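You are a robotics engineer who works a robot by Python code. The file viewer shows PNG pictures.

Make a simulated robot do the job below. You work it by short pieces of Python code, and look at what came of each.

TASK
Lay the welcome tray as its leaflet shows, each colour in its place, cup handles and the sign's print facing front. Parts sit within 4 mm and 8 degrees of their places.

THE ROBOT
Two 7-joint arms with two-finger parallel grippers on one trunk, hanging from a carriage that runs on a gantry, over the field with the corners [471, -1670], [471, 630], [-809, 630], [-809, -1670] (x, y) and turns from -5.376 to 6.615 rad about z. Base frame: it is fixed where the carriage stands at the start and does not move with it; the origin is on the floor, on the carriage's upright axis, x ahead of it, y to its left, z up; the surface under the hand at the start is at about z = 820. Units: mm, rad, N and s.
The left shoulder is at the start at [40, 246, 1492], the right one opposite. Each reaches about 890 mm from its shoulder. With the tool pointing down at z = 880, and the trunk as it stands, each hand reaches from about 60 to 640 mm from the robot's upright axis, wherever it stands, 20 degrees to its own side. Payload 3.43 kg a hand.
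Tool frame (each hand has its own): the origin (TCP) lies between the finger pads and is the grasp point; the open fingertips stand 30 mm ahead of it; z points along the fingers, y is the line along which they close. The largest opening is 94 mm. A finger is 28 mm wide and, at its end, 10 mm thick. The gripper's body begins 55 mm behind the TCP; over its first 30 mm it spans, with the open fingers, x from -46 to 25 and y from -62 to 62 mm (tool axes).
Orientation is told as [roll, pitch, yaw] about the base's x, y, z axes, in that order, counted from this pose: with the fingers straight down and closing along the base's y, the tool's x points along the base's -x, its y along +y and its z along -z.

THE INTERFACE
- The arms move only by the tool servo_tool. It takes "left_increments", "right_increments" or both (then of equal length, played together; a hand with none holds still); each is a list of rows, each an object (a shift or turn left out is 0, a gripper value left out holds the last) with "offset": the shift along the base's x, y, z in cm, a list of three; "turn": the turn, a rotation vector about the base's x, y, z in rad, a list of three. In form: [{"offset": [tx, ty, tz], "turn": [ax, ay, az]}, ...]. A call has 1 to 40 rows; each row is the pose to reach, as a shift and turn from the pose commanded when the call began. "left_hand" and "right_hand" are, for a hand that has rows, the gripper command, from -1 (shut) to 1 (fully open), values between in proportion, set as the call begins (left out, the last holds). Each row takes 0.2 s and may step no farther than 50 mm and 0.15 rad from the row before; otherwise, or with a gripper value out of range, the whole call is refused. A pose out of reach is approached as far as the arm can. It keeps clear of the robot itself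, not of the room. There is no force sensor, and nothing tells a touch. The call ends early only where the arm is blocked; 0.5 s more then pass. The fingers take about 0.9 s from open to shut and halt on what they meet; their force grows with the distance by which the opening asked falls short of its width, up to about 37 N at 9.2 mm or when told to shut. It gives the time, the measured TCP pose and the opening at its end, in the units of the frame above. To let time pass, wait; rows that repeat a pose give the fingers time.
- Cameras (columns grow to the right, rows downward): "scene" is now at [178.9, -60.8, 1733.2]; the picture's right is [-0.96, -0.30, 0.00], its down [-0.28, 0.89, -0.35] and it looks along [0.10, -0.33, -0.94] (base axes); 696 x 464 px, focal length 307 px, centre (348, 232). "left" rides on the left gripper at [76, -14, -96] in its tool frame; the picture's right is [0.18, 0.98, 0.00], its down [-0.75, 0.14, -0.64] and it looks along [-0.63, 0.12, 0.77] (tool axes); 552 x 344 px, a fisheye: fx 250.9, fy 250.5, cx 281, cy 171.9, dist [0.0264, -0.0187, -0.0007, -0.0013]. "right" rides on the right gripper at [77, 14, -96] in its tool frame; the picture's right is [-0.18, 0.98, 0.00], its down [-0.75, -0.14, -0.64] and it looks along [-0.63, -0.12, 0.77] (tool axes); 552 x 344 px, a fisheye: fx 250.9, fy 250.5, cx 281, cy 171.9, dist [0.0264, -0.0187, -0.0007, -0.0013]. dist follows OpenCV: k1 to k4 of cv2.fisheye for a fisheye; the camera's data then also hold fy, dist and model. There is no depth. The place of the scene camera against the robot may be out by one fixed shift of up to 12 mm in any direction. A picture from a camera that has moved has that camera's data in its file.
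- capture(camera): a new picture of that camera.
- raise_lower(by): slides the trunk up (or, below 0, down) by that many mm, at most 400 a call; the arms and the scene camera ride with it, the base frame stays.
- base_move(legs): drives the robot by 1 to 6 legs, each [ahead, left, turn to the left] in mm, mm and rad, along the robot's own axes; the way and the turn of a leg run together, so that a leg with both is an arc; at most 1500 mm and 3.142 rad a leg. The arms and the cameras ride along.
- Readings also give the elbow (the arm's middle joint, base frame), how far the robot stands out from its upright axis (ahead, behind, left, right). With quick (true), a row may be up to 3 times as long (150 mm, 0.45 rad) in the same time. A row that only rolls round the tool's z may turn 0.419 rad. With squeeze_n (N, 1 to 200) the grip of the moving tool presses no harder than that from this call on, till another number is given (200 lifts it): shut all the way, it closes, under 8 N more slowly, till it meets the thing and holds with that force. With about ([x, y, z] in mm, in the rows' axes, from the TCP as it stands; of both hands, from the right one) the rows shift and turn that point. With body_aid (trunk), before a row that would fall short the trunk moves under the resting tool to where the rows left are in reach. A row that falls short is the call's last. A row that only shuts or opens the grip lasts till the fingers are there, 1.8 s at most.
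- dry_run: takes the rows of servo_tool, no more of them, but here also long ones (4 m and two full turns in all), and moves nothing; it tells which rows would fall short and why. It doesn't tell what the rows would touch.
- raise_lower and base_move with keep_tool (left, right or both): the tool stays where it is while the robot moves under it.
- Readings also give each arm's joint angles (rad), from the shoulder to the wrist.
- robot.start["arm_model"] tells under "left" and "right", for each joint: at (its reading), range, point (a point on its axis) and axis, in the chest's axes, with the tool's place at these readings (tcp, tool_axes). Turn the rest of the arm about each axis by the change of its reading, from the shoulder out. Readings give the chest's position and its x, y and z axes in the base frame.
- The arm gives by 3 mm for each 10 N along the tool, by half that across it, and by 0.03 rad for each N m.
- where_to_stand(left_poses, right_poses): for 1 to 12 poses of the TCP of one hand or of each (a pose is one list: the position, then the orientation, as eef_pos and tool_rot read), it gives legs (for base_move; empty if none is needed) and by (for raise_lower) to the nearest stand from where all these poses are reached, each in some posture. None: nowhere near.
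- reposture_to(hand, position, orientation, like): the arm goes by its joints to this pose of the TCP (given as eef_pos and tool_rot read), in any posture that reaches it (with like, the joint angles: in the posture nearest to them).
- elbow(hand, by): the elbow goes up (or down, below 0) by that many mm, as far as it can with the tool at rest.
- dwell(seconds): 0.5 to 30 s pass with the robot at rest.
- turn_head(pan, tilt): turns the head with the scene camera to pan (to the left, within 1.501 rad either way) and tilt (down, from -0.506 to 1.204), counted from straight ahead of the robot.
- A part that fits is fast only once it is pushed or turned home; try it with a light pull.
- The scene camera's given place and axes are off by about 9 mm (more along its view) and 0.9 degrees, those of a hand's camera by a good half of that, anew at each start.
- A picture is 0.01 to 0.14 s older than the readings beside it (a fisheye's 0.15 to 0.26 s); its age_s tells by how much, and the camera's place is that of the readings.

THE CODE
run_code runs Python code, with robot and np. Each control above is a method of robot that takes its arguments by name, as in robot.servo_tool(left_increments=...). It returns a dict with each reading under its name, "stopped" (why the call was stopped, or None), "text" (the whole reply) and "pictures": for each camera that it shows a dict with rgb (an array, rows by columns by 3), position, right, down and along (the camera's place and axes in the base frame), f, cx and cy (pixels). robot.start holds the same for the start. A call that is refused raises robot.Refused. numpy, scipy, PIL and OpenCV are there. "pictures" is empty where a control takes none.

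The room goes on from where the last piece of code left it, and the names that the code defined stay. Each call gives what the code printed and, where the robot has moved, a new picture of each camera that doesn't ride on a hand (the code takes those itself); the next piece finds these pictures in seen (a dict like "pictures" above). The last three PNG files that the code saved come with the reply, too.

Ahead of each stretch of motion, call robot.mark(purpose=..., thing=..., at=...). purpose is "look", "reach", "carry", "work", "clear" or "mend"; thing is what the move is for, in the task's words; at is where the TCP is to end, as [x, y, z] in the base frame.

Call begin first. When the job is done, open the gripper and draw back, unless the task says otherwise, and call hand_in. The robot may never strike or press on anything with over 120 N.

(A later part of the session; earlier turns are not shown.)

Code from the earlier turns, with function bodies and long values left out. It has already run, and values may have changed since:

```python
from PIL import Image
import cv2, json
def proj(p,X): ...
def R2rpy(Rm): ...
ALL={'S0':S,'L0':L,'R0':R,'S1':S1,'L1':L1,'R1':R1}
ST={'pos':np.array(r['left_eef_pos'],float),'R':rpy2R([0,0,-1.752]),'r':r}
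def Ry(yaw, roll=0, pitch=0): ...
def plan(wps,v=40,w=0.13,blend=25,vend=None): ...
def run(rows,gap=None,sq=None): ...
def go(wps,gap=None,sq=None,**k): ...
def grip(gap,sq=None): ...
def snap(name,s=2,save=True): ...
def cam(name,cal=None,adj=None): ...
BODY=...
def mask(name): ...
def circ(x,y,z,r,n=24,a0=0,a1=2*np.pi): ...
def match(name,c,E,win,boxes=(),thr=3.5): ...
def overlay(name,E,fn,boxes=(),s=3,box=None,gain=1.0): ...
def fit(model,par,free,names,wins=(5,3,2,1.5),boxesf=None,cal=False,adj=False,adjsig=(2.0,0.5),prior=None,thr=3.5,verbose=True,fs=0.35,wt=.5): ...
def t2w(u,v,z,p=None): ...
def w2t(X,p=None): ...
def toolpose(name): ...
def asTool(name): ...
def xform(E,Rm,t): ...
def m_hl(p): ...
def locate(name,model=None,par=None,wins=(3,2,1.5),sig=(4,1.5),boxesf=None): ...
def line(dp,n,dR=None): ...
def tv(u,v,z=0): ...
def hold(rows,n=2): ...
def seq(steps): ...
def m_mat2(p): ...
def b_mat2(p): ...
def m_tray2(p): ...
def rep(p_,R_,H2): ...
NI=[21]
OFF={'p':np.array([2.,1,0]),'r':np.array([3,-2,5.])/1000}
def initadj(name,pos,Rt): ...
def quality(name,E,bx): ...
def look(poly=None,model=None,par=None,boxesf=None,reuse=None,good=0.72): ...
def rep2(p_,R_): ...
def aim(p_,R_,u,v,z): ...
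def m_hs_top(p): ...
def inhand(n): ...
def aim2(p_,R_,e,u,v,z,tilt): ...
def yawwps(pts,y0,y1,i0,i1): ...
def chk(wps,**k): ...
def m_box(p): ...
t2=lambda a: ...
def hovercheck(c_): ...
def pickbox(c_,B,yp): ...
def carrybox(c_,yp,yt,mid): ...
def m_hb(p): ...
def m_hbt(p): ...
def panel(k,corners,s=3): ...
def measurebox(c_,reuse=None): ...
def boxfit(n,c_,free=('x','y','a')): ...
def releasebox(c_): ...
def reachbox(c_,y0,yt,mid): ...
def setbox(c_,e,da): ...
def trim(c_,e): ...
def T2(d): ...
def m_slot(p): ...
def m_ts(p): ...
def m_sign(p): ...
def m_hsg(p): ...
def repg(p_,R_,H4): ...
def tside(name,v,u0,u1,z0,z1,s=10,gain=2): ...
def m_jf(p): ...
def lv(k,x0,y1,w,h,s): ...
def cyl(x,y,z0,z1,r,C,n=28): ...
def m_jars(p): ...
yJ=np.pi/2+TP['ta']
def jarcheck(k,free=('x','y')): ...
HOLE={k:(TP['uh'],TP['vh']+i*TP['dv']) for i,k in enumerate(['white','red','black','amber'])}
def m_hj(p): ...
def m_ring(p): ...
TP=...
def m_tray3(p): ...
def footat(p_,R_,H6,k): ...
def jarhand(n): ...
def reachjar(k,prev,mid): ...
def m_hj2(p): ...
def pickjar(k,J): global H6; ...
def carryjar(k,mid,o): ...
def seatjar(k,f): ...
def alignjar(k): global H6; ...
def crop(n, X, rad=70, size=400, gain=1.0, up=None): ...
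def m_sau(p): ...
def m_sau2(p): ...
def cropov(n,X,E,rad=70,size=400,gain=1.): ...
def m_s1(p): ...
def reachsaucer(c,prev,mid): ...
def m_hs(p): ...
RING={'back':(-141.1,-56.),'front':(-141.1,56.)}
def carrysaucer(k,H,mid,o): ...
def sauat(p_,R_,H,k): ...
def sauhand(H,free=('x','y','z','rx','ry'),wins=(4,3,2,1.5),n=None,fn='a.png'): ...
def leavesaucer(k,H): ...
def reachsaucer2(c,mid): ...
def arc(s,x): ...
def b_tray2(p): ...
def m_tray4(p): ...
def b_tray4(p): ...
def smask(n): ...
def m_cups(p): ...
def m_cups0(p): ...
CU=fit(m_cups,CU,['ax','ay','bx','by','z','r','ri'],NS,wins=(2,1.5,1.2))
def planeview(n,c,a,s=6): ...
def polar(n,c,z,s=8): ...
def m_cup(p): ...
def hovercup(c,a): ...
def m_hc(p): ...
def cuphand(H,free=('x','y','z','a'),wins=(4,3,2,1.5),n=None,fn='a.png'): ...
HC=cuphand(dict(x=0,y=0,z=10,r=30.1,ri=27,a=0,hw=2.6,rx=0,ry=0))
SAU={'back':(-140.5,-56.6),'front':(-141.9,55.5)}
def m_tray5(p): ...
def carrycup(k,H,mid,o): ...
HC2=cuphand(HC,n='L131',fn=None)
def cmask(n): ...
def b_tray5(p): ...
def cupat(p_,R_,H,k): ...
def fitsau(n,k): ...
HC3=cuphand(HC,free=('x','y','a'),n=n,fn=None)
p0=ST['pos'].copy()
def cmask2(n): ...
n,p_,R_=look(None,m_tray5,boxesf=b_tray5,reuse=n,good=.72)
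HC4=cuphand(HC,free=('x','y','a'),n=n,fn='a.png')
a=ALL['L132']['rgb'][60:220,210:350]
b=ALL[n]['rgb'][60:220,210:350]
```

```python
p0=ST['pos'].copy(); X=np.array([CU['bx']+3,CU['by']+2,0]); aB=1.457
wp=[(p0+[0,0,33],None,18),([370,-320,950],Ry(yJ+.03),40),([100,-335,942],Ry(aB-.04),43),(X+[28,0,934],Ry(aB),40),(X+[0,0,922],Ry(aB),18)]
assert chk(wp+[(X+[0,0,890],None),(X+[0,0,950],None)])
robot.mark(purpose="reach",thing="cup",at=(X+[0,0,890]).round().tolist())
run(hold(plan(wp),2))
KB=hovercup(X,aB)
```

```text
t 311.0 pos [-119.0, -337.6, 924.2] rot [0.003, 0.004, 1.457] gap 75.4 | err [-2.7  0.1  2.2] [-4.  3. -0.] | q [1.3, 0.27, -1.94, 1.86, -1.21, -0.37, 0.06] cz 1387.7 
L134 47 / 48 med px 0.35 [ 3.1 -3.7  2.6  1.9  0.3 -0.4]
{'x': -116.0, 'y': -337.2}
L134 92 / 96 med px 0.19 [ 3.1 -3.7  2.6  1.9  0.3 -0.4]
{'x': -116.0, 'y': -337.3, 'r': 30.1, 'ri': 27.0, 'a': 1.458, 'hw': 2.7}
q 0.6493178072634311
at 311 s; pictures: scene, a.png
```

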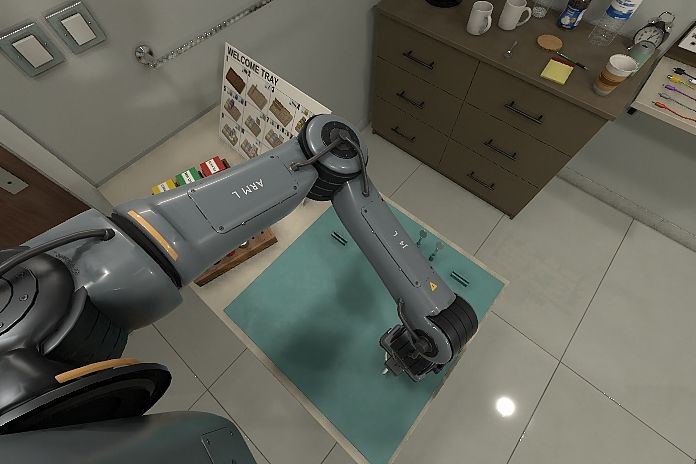

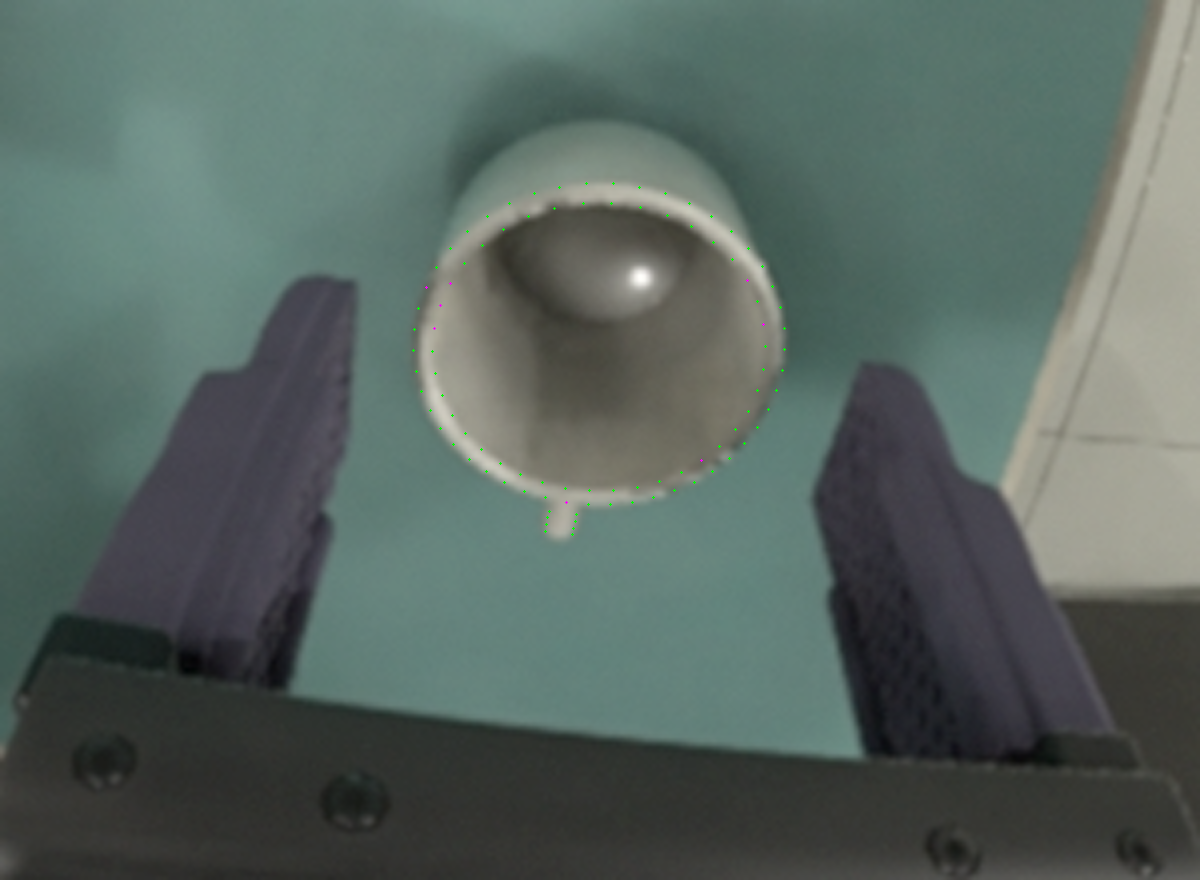

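```python
go([([KB['x']-.5,KB['y']-.3,890],None,14)])
grip(0,sq=20); zpick=ST['r']['left_eef_pos'][2]
HC=cuphand(dict(x=0,y=0,z=10,r=30.1,ri=27,a=0,hw=2.6,rx=0,ry=0))
assert 57<ST['r']['left_finger_gap']<61 and abs(HC['x'])<3 and abs(HC['a'])<.1
SAU['front']=(-141.6,55.3)
carrycup('front',HC,[([-50,-335,925],32),([170,-275,948],42)],np.array([-1.7,-.7,0]))
n='L%d'%NI[0]; NI[0]+=1; snap(n,save=False); cmask(n)
_b5=b_tray5
def b_tray5(p): return _b5(p)+[(*t2w(-141,-57,0,p)[:2],p['ta'],60,60,855,908)]
n,p_,R_=look(None,m_tray5,boxesf=b_tray5,reuse=n,good=.72)
HC2=cuphand(HC,free=('x','y','a'),n=n,fn=None); fitsau(n,'front'); g=cupat(p_,R_,HC2,'front')
overlay(n,m_tray5(TP),'b.png',b_tray5(TP),s=2.5,gain=1.2)
```

```text
t 312.5 pos [-117.7, -337.1, 890.4] rot [0.003, 0.004, 1.457] gap 75.4 | err [-1.2  0.5  0.4] [-4.  3. -0.] | q [1.25, 0.25, -1.97, 1.78, -1.15, -0.41, -0.0] cz 1387.7 
t 313.7 pos [-117.8, -337.5, 891.6] rot [0.003, 0.004, 1.457] gap 59.5 | err [-1.3  0.1  1.6] [-4.  3. -0.] | q [1.25, 0.26, -1.97, 1.78, -1.15, -0.41, -0.0] cz 1387.7 
L135t 64 / 70 med px 0.20 
{'x': -0.3, 'y': 0.1, 'z': 10.2, 'a': 0.011}
q 0.61
t 318.6 pos [481.4, -228.4, 925.0] rot [-0.002, 0.001, 1.313] gap 59.2 | err [-1.9  0.3  0. ] [-1. -2.  2.] | q [1.26, 1.99, -2.13, 1.86, -0.72, -0.09, -1.86] cz 1388.2 
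L136 q 0.72 tool [ 481.2 -226.7  922.7] rp [-1.  -0.5] yaw 1.3172 | -cmd [-2.1  2.  -2.3] [ 0.3 -1.1  6. ]
L136t 52 / 69 med px 0.43 
{'x': 0.4, 'y': 0.9, 'a': -0.022}
q 0.39
front saucer uv [-141.6   54.8] q 0.25
base uv [-143.4   57.2] z 858.1 off saucer [-1.8  1.9] off ring [-2.3  1.2] handle deg -1.5
at 319 s; pictures: scene, a.png, b.png
```

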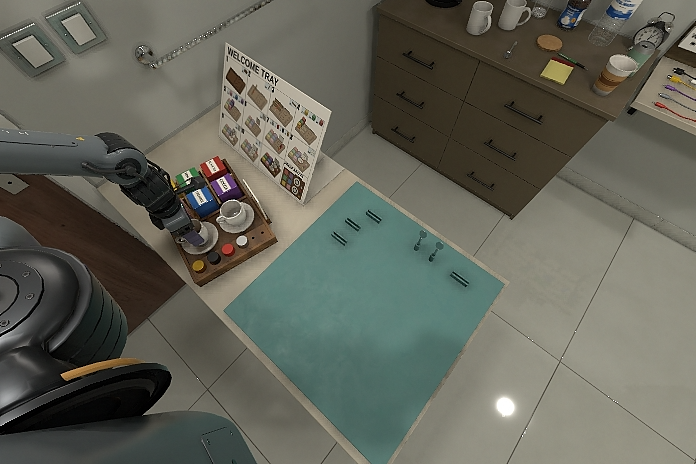

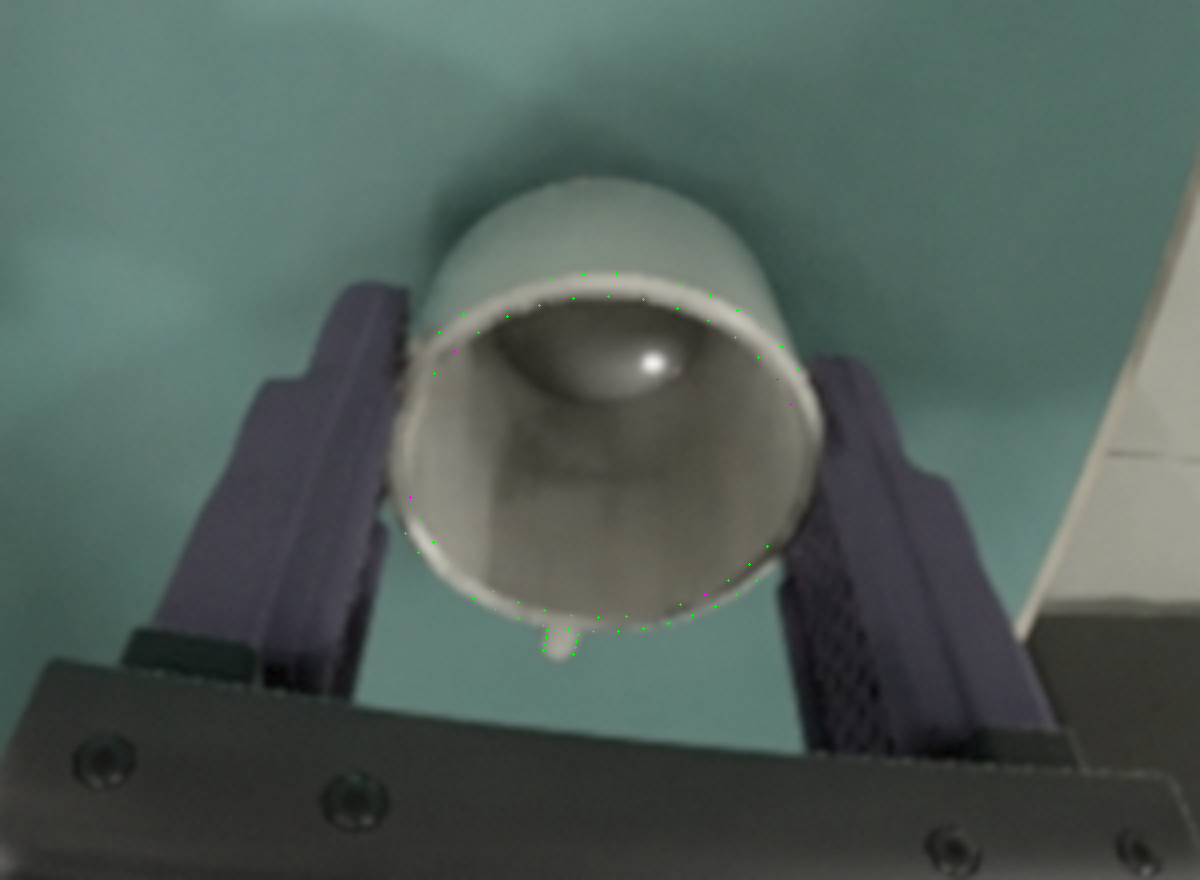

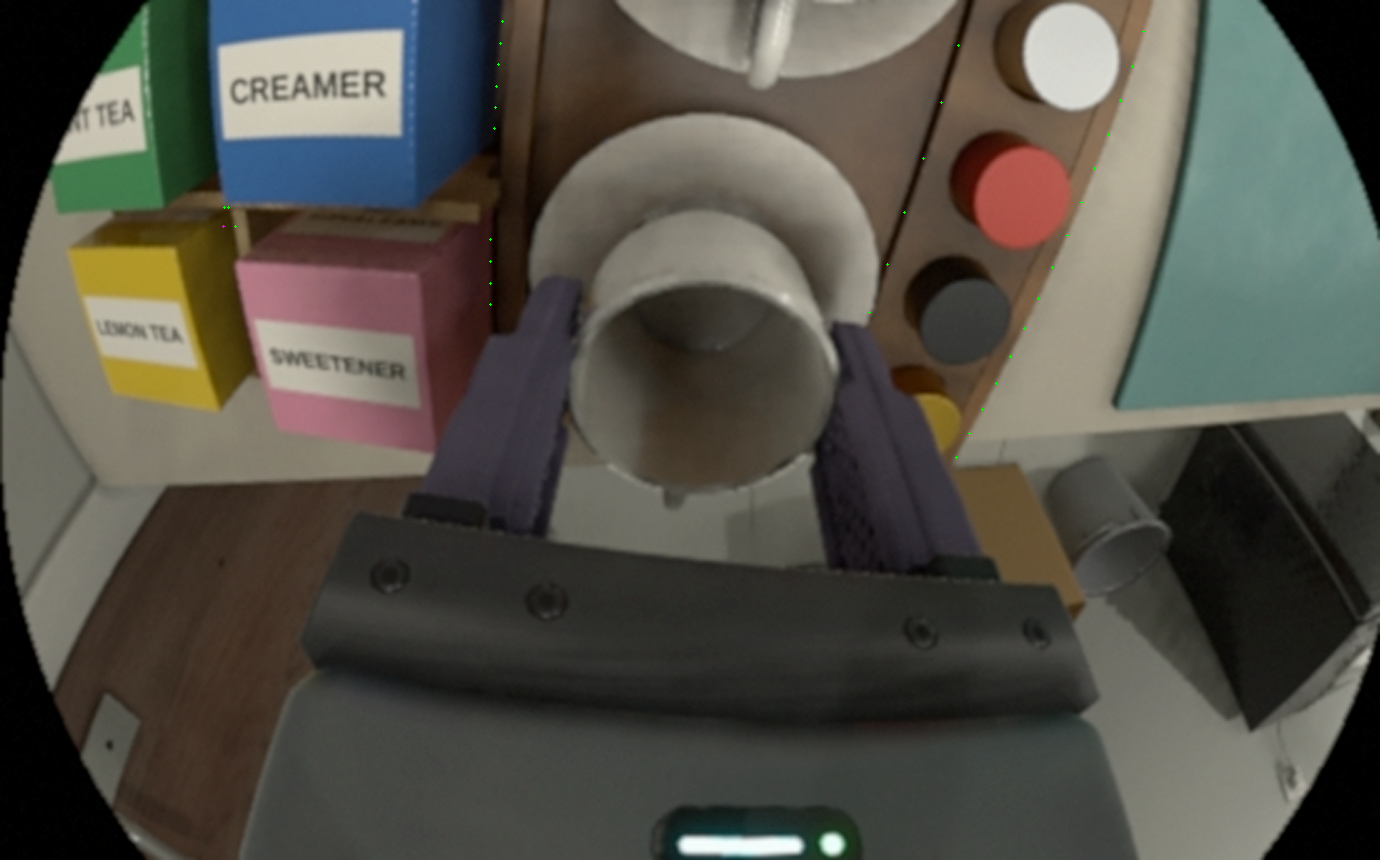

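```python
def m_tray6(p): return np.vstack([m_tray5(p)]+[circ(*t2w(*SAU[k],863.5,p),50.2,48) for k in SAU])
SAU['back']=(-140.4,-56.8)
OFF['p']=np.array([-1.2,-1.,0]); OFF['r']=np.array([0,0,.003])
n,p_,R_=look(None,m_tray6,boxesf=b_tray5,reuse='L136',good=.8); fitsau(n,'front'); fitsau(n,'back'); g=cupat(p_,R_,HC,'front')
overlay(n,m_tray6(TP),'b.png',b_tray5(TP),s=2.5,gain=1.2)
a=ALL['L135']['rgb'][60:220,210:350]; b=ALL[n]['rgb'][60:220,210:350]
Image.fromarray(cv2.resize(np.hstack([a,b]),None,fx=5,fy=5,interpolation=cv2.INTER_CUBIC)).save('a.png')
```

```text
L136 q 0.88 tool [ 482.3 -229.4  925.7] rp [-3.5  0.8] yaw 1.3189 | -cmd [-1.  -0.7  0.7] [-1.7 -3.1  7.7]
front saucer uv [-141.6   55.3] q 0.95
back saucer uv [-140.4  -56.8] q 0.87
base uv [-140.7   55.4] z 861.1 off saucer [0.9 0.1] off ring [ 0.4 -0.6] handle deg 0.4
at 319 s; pictures: b.png, a.png
```

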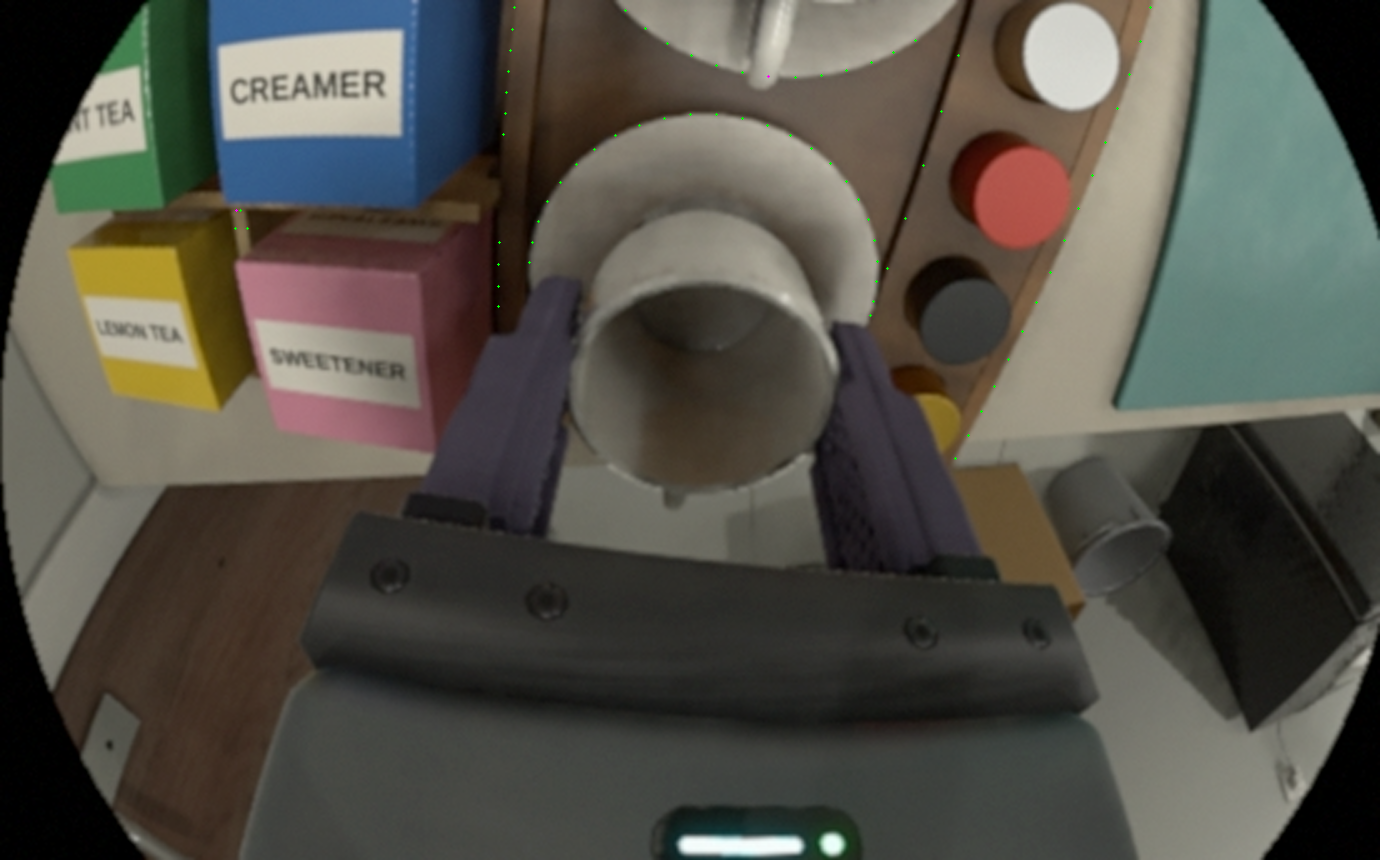

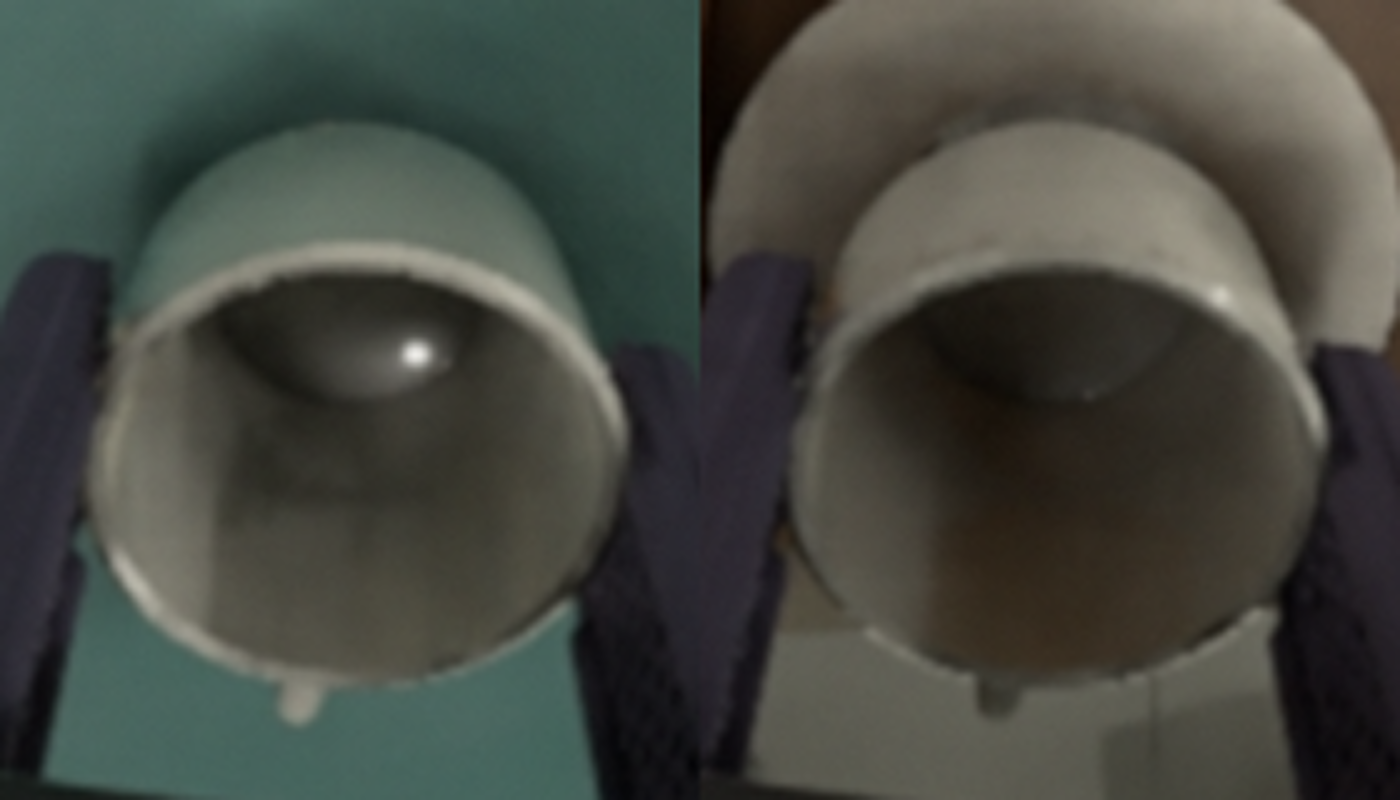

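```python
run(hold(seq([(tv(-.2,.1,-5.5),2),([0,0,-3.3],2)]),2))
n='L%d'%NI[0]; NI[0]+=1; snap(n,save=False); cmask(n); OFF['p']=OFF['p']+[0,0,1.5]
n,p_,R_=look(None,m_tray6,boxesf=b_tray5,reuse=n,good=.8); fitsau(n,'front'); g=cupat(p_,R_,HC,'front'); print(ST['r']['left_eef_pos'][2]-zpick)
```

```text
t 319.9 pos [480.6, -229.3, 917.8] rot [0.004, 0.002, 1.306] gap 59.2 | err [-2.5 -0.8  1.6] [-1.  4. -5.] | q [1.25, 1.96, -2.15, 1.84, -0.7, -0.08, -1.86] cz 1388.1 
L137 q 0.85 tool [ 481.8 -230.3  918.4] rp [ 1.9 -1.3] yaw 1.3107 | -cmd [-1.3 -1.7  2.2] [ 1.8  1.5 -0.5]
front saucer uv [-141.6   55.3] q 0.94
base uv [-141.3   54.6] z 853.9 off saucer [ 0.3 -0.7] off ring [-0.2 -1.4] handle deg -0.0
26.199999999999932
at 320 s; pictures: scene
```

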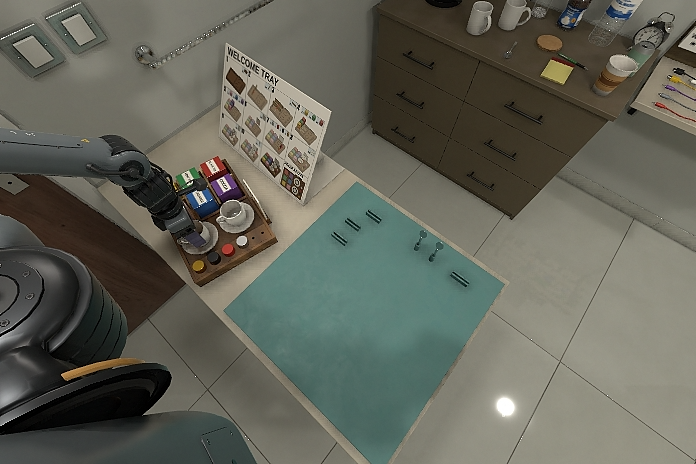

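```python
S1_=[12,-610,885];S2_=[-36,-610,885]
L=[]
for n in ALL:
    if n.endswith('t') or n=='LT': continue
    c=cam(n); X=np.array([-12,-610,890.]); uv=proj(c,X[None])[0]; d=X-c['position']
    if d@c['along']>0 and 5<uv[0]<c['rgb'].shape[1]-5 and 5<uv[1]<c['rgb'].shape[0]-5 and mask(n)[int(uv[1]),int(uv[0])]: 
        print(n,c['position'].round(),uv.round(),round(np.linalg.norm(d)),round(np.degrees(np.arcsin(-d[2]/np.linalg.norm(d))))); L.append(n)
ims=[crop(n,[-12,-610,882],rad=70,gain=1.2)[0] for n in L[:12]]
while len(ims)%4: ims.append(np.zeros_like(ims[0]))
Image.fromarray(np.vstack([np.hstack(ims[i:i+4]) for i in range(0,len(ims),4)])).save('a.png')
```

```text
S0 [ 179.  -61. 1733.] [459. 186.] 1024 55
S1 [  80. -171. 1733.] [305. 197.] 955 62
L1 [ 130. -208. 1262.] [68. 95.] 566 41
R1 [-125. -451. 1177.] [286. 147.] 347 56
S2 [  20. -214. 1641.] [458. 268.] 850 62
S3 [  20. -213. 1640.] [458. 268.] 849 62
S4 [  20. -214. 1638.] [458. 268.] 847 62
L51 [ 667. -169. 1062.] [ 43. 267.] 828 12
L52 [ 668. -171. 1008.] [ 36. 283.] 818 8
L55 [ 647. -249. 1063.] [ 30. 253.] 771 13
L70 [ 251. -321. 1031.] [468. 254.] 415 20
L71 [ 250. -319. 1005.] [475. 266.] 408 16
L75 [  59. -533. 1095.] [363.  88.] 230 63
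S5 [ -80. -223. 1640.] [424. 247.] 847 62
at 320 s; pictures: a.png
```

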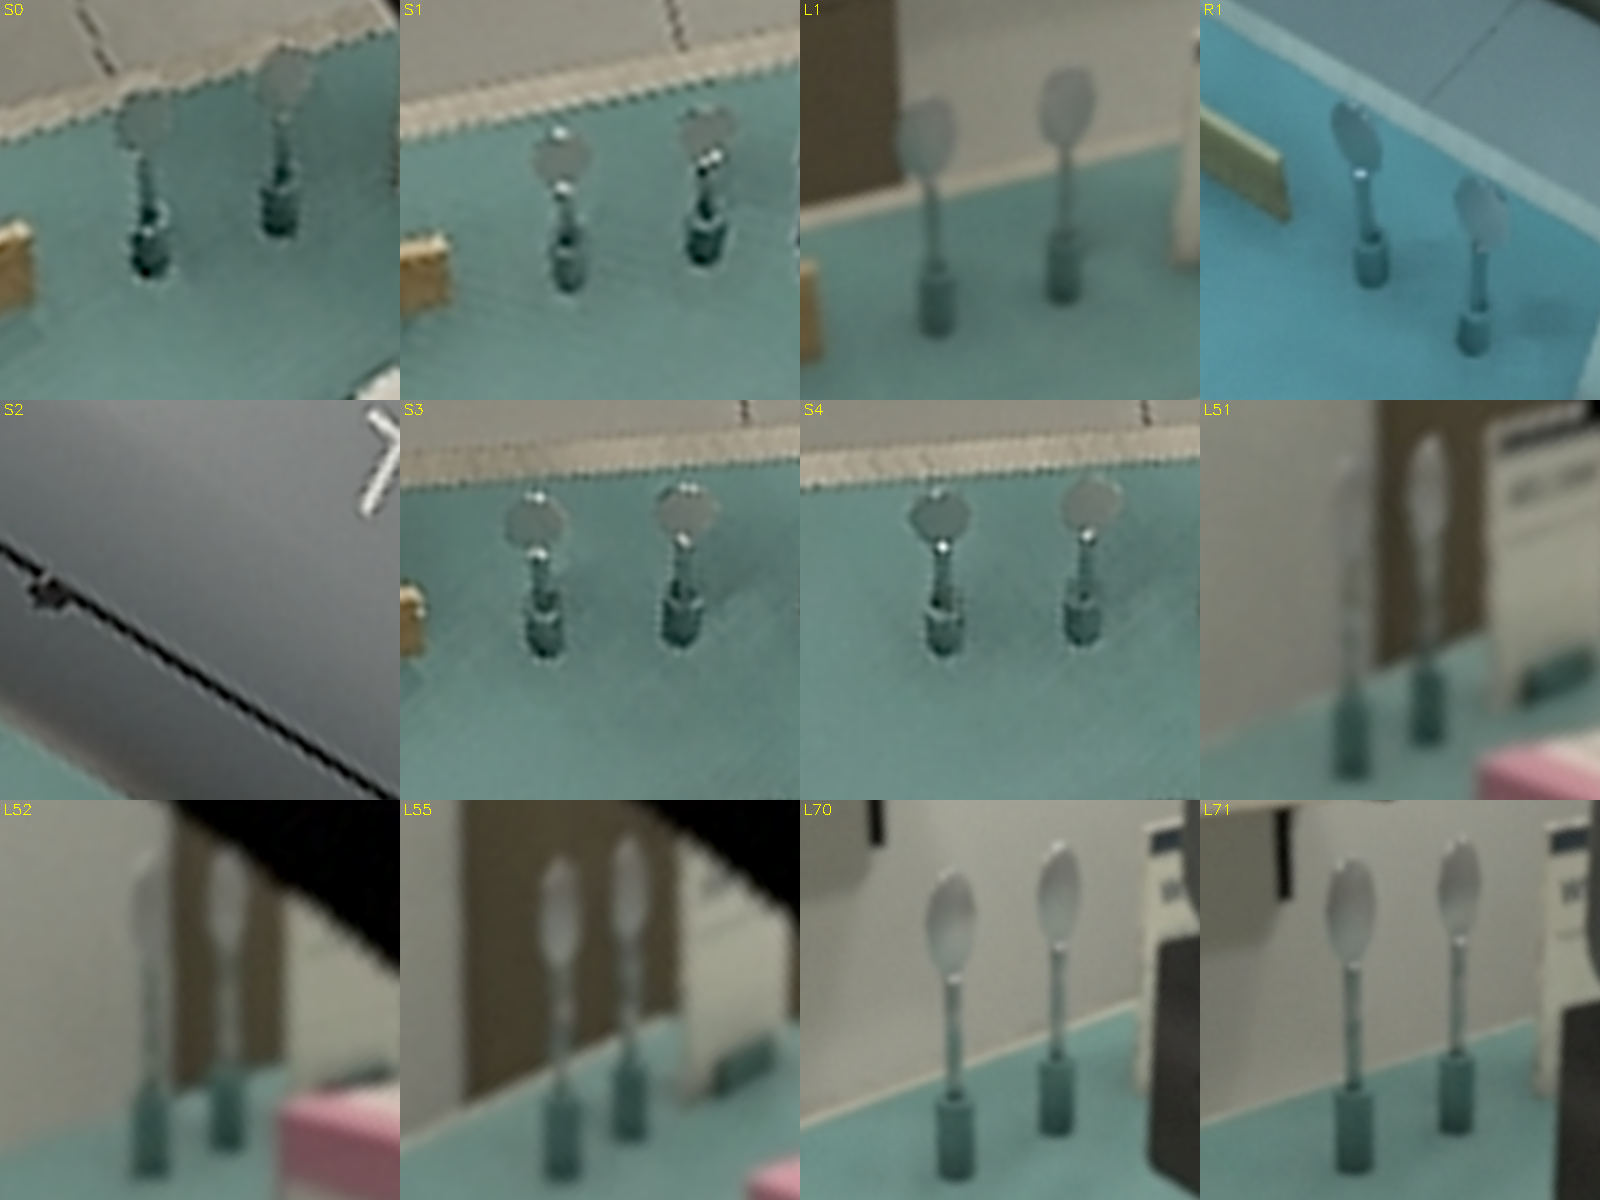

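```python
ims=[crop('L75',[-12,-610,885],rad=60,size=720,gain=1.2)[0],crop('L71',[-12,-610,882],rad=60,size=720,gain=1.2)[0]]
Image.fromarray(np.hstack(ims)).save('a.png')
import os; print(sorted(f for f in os.listdir('.') if f.endswith('.png')), os.getcwd())
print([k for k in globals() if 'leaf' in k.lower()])
```

```text
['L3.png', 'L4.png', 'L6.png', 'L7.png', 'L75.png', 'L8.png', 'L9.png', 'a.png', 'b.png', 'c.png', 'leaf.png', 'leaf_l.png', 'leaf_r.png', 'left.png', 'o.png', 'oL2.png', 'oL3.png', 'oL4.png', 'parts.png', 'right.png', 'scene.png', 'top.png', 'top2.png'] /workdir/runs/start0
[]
at 320 s; pictures: a.png
```

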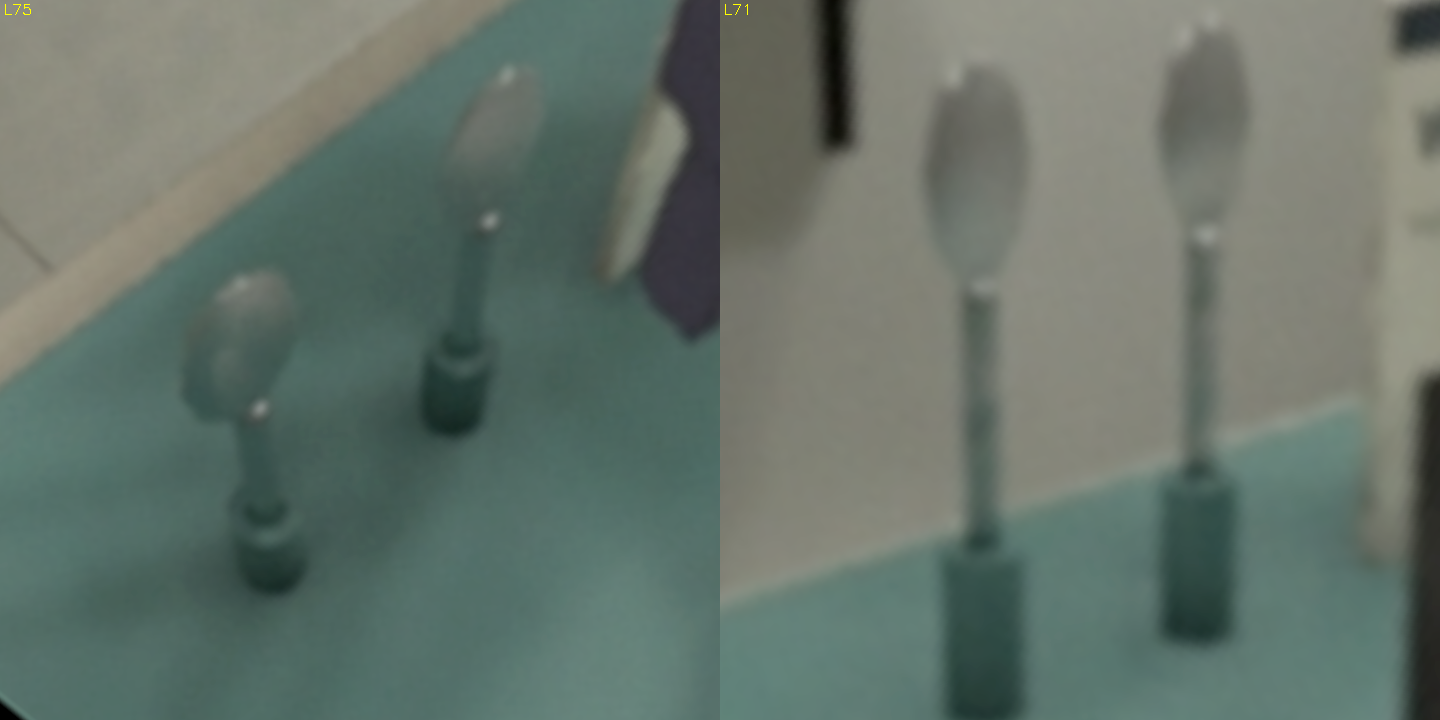

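View /workdir/runs/start0/leaf.png

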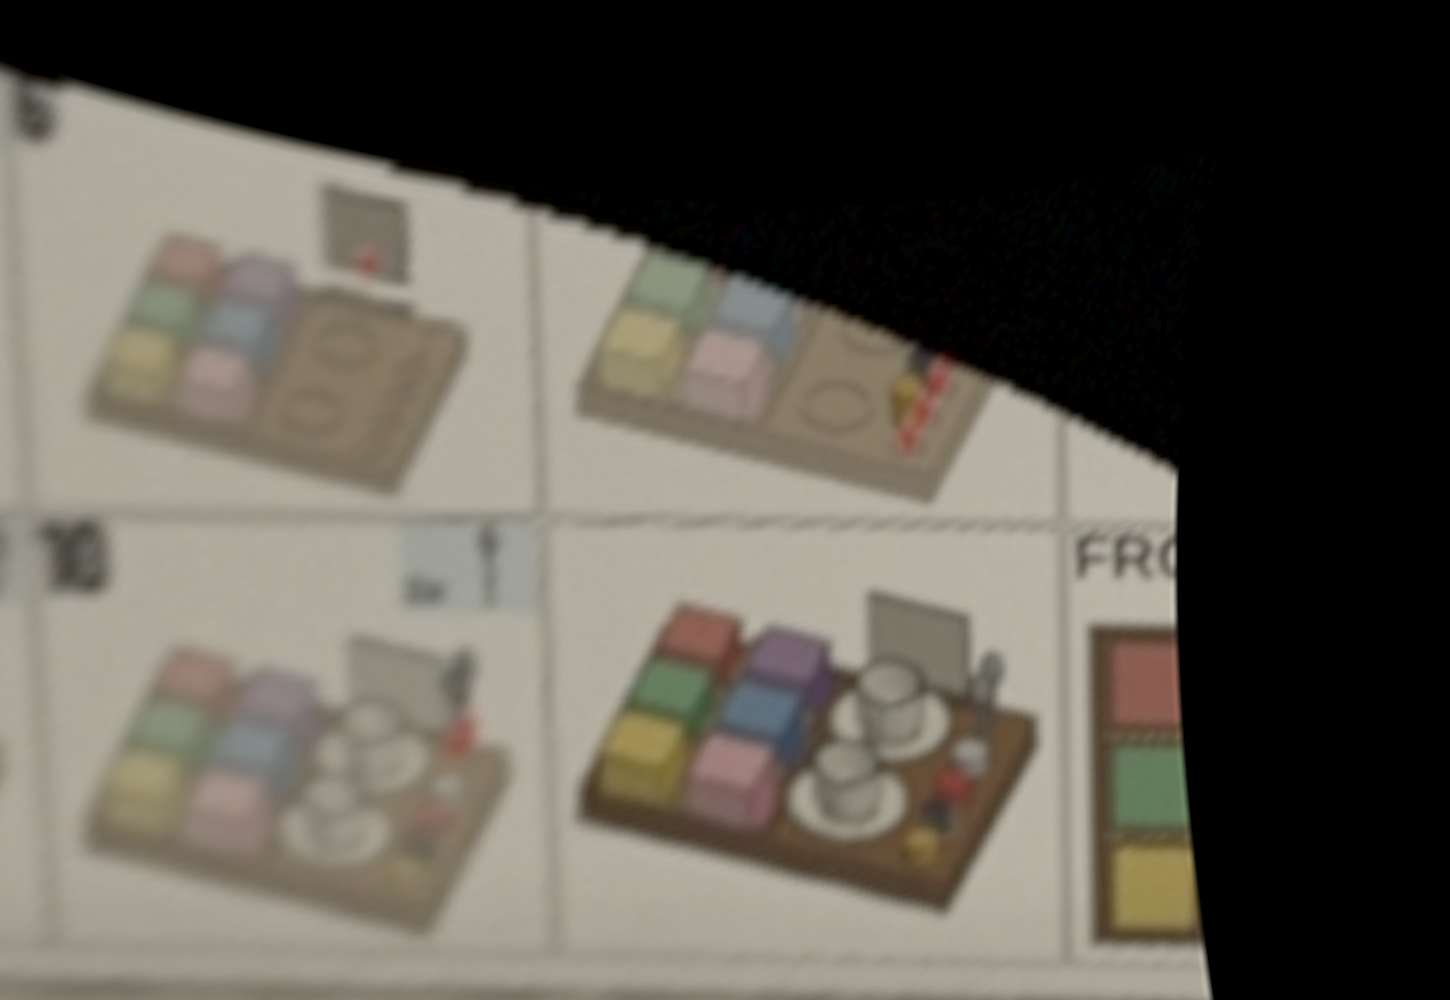

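View /workdir/runs/start0/leaf_r.png

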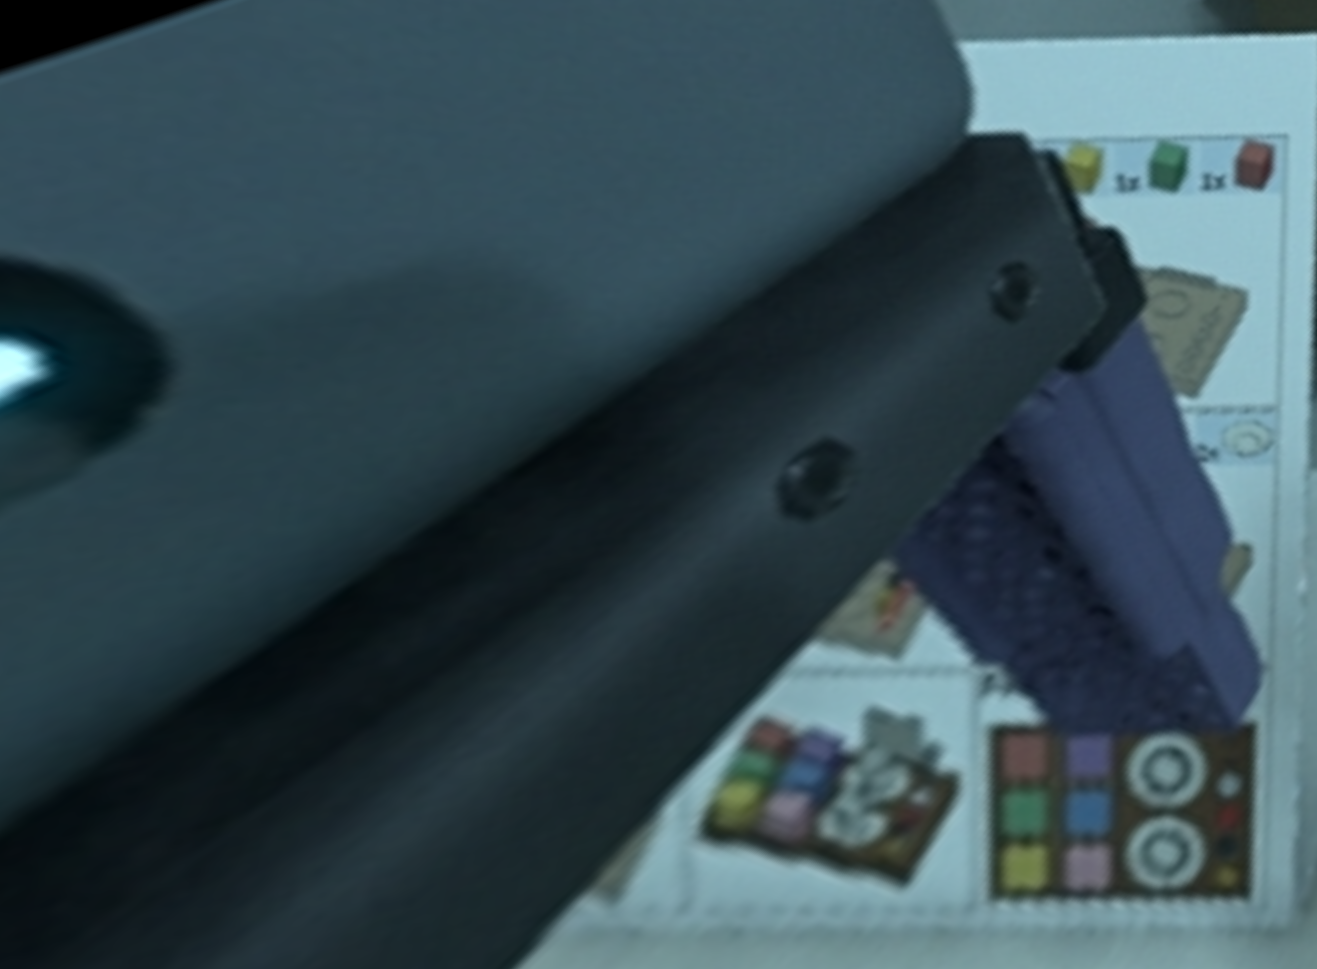

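```python
def sil_spoon(C,b,t,a,rh=2.5,A=10.5,Bt=2.0,Lb=18.5,z0=28,z1=70,nb=28,nh=8):
    """outline of a spoon seen from C: b foot, t tip, a direction of the bowl's width"""
    b=np.array(b,float);t=np.array(t,float); w=(t-b)/np.linalg.norm(t-b); e=np.array(a,float); e=e-w*(e@w); e/=np.linalg.norm(e); g=np.cross(w,e)
    M=np.stack([e*A,g*Bt,w*Lb],1); c=t-w*Lb; d=np.linalg.solve(M,C-c); D=np.linalg.norm(d); d/=D
    p=np.cross(d,[0,0,1.]); p/=np.linalg.norm(p); q=np.cross(d,p); th=np.linspace(0,2*np.pi,nb,endpoint=False)
    U=np.outer(np.cos(th),p)+np.outer(np.sin(th),q); T=-np.outer(np.sin(th),p)+np.outer(np.cos(th),q)
    k=np.r_[False,[True]*(nb-1)] if False else np.ones(nb,bool)
    X=c+U@M.T; T=T@M.T; T/=np.linalg.norm(T,axis=1)[:,None]; V=(C-c)/np.linalg.norm(C-c)
    E=[np.hstack([X,T,np.tile(V,(nb,2))])]
    s=np.cross(w,C-b); s/=np.linalg.norm(s)
    for sg in(-1,1):
        X=b+np.outer(np.linspace(z0,z1,nh),w)+sg*rh*s; E.append(np.hstack([X,np.tile(w,(nh,1)),np.tile(V,(nh,2))]))
    return np.vstack(E)
from scipy.optimize import least_squares
def multifit(modelf,par,free,names,wins=(4,3,2,1.5),prior=None,fs=.4,thr=3.0):
    par=dict(par)
    for win in wins:
        M={n:match(n,cam(n),modelf(par,cam(n)['position']),win,(),thr) for n in names}; x0=np.array([par[k] for k in free],float); cs={n:cam(n) for n in names}
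        def f(x):
            pp=dict(par); pp.update(zip(free,x)); res=[]
            for n in names:
                i,q,nn,_=M[n]
                if len(i): d=((proj(cs[n],modelf(pp,cs[n]['position'])[i,:3])-q)*nn).sum(1); res.append(np.sign(d)*np.sqrt(np.log1p((d/fs)**2))*.5)
            res.append([(pp[k]-v[0])/v[1] for k,v in (prior or {}).items()]); res.append((x-x0)*1e-2); return np.concatenate(res)
        par.update(zip(free,least_squares(f,x0,x_scale='jac',max_nfev=15).x))
    for n in names:
        E=modelf(par,cs[n]['position']); print(n,'q %.2f'%quality(n,E,()),end='; ')
    print({k:round(float(par[k]),2) for k in free}); return par
def m_sp(p,C):
    E=[]
    for k in '12':
        E.append(cyl(p['x'+k],p['y'+k],825.7,p['zt'],p['rt'],C,16))
        E.append(sil_spoon(C,[p['x'+k]-p['lx'+k]*.12,p['y'+k]-p['ly'+k]*.12,826],[p['x'+k]+p['lx'+k],p['y'+k]+p['ly'+k],p['z']],[np.cos(p['a'+k]),np.sin(p['a'+k]),0],p['rh'],p['A'],p['Bt'],p['Lb']))
    return np.vstack(E)
SP=dict(x1=12,y1=-610,x2=-36,y2=-610,zt=852,rt=6.3,lx1=0,ly1=0,lx2=0,ly2=0,z=936,a1=0,a2=0,rh=2.5,A=10.5,Bt=2,Lb=18.5)
NS=['L75','L70','L71','L1']
SP=multifit(m_sp,SP,['x1','y1','x2','y2','z'],NS,wins=(5,4,3),fs=1.5)
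SP=multifit(m_sp,SP,list(SP),NS,wins=(3,2,1.5,1.5),prior={'a1':(0,.2),'a2':(0,.2),'Bt':(2,1)})
ims=[cropov(n,[-12,-610,884],m_sp(SP,cam(n)['position']),rad=62,size=520,gain=1.2) for n in ['L75','L71','L1']]
Image.fromarray(np.hstack(ims)).save('a.png')
```

```text
L75 q 0.34; L70 q 0.37; L71 q 0.42; L1 q 0.19; {'x1': 10.72, 'y1': -610.24, 'x2': -38.54, 'y2': -609.46, 'z': 934.52}
L75 q 0.41; L70 q 0.42; L71 q 0.56; L1 q 0.21; {'x1': 11.18, 'y1': -609.42, 'x2': -38.68, 'y2': -609.36, 'zt': 854.03, 'rt': 5.99, 'lx1': -1.84, 'ly1': -2.22, 'lx2': -1.34, 'ly2': -0.66, 'z': 933.65, 'a1': -0.01, 'a2': 0.01, 'rh': 2.65, 'A': 10.54, 'Bt': 1.9, 'Lb': 18.11}
at 320 s; pictures: a.png
```

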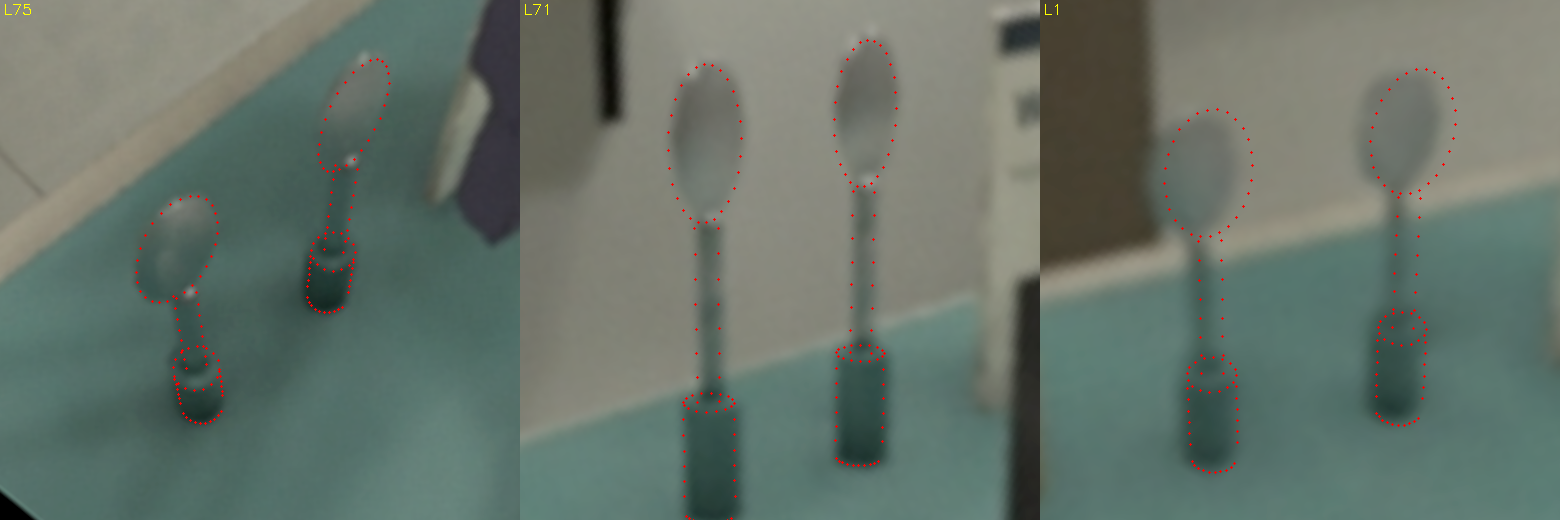

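```python
p0=ST['pos'].copy()
robot.mark(purpose="clear",thing="cup",at=(p0+[0,0,36]).round().tolist())
run([(p0+[0,0,1.8],ST['R'])]*4,gap=75)
n='L%d'%NI[0]; NI[0]+=1; snap(n,save=False); cmask2(n); OFF['p'][2]=.5
n,p_,R_=look(None,m_tray6,boxesf=b_tray5,reuse=n,good=.8); HC4=cuphand(HC,free=('x','y','a'),n=n,fn='b.png'); g=cupat(p_,R_,HC4,'front')
yP=np.pi; y0=R2rpy(ST['R'])[2]; X=np.array([SP['x1']+1.5,SP['y1']-.5,0])
pts=[(p0+[0,0,36],18),([400,-265,965],40),([200,-440,982],43),(X+[28,22,984],40),(X+[0,0,972],16)]
wp=yawwps(pts,y0,yP,1,3); assert chk(wp+[(X+[0,0,941],None),(X+[0,0,990],None)])
robot.mark(purpose="reach",thing="spoon",at=(X+[0,0,941]).round().tolist())
rows=hold(plan(wp),2); run(rows[:7]); run(rows[7:],gap=26)
n='L%d'%NI[0]; NI[0]+=1; snap(n,save=False); initadj(n,ST['pos'],ST['R'])
overlay(n,m_sp(SP,cam(n)['position']),'a.png',s=6,box=(180,20,380,200),gain=1.3)
```

```text
t 320.8 pos [481.2, -228.9, 918.2] rot [0.004, 0.002, 1.306] gap 75.3 | err [-1.9 -0.4  0.2] [-1.  4. -5.] | q [1.25, 1.96, -2.15, 1.84, -0.7, -0.08, -1.86] cz 1388.0 
L138 q 0.86 tool [ 482.6 -229.5  918.2] rp [2.1 1.5] yaw 1.3114 | -cmd [-0.5 -0.9  0.2] [-0.9  2.4  0.2]
L138t 54 / 69 med px 0.49 
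{'x': 0.2, 'y': 0.7, 'a': -0.01}
q 0.40
base uv [-141.4   54.9] z 853.7 off saucer [ 0.2 -0.4] off ring [-0.3 -1.1] handle deg -1.2
t 322.7 pos [349.2, -304.2, 970.4] rot [-0.002, 0.0, 1.805] gap 75.3 | err [-3.1  2.5  1.3] [ 0. -2.  0.] | q [1.38, 1.82, -1.99, 2.14, -1.02, -0.27, -0.92] cz 1388.2 
t 325.9 pos [10.9, -609.6, 972.9] rot [0.002, -0.003, -3.141] gap 26.5 | err [-1.8  0.3  0.9] [-2.  3.  1.] | q [1.4, 0.48, -1.77, 1.18, -1.25, -0.04, 0.89] cz 1390.2
at 326 s; pictures: scene, b.png, a.png
```

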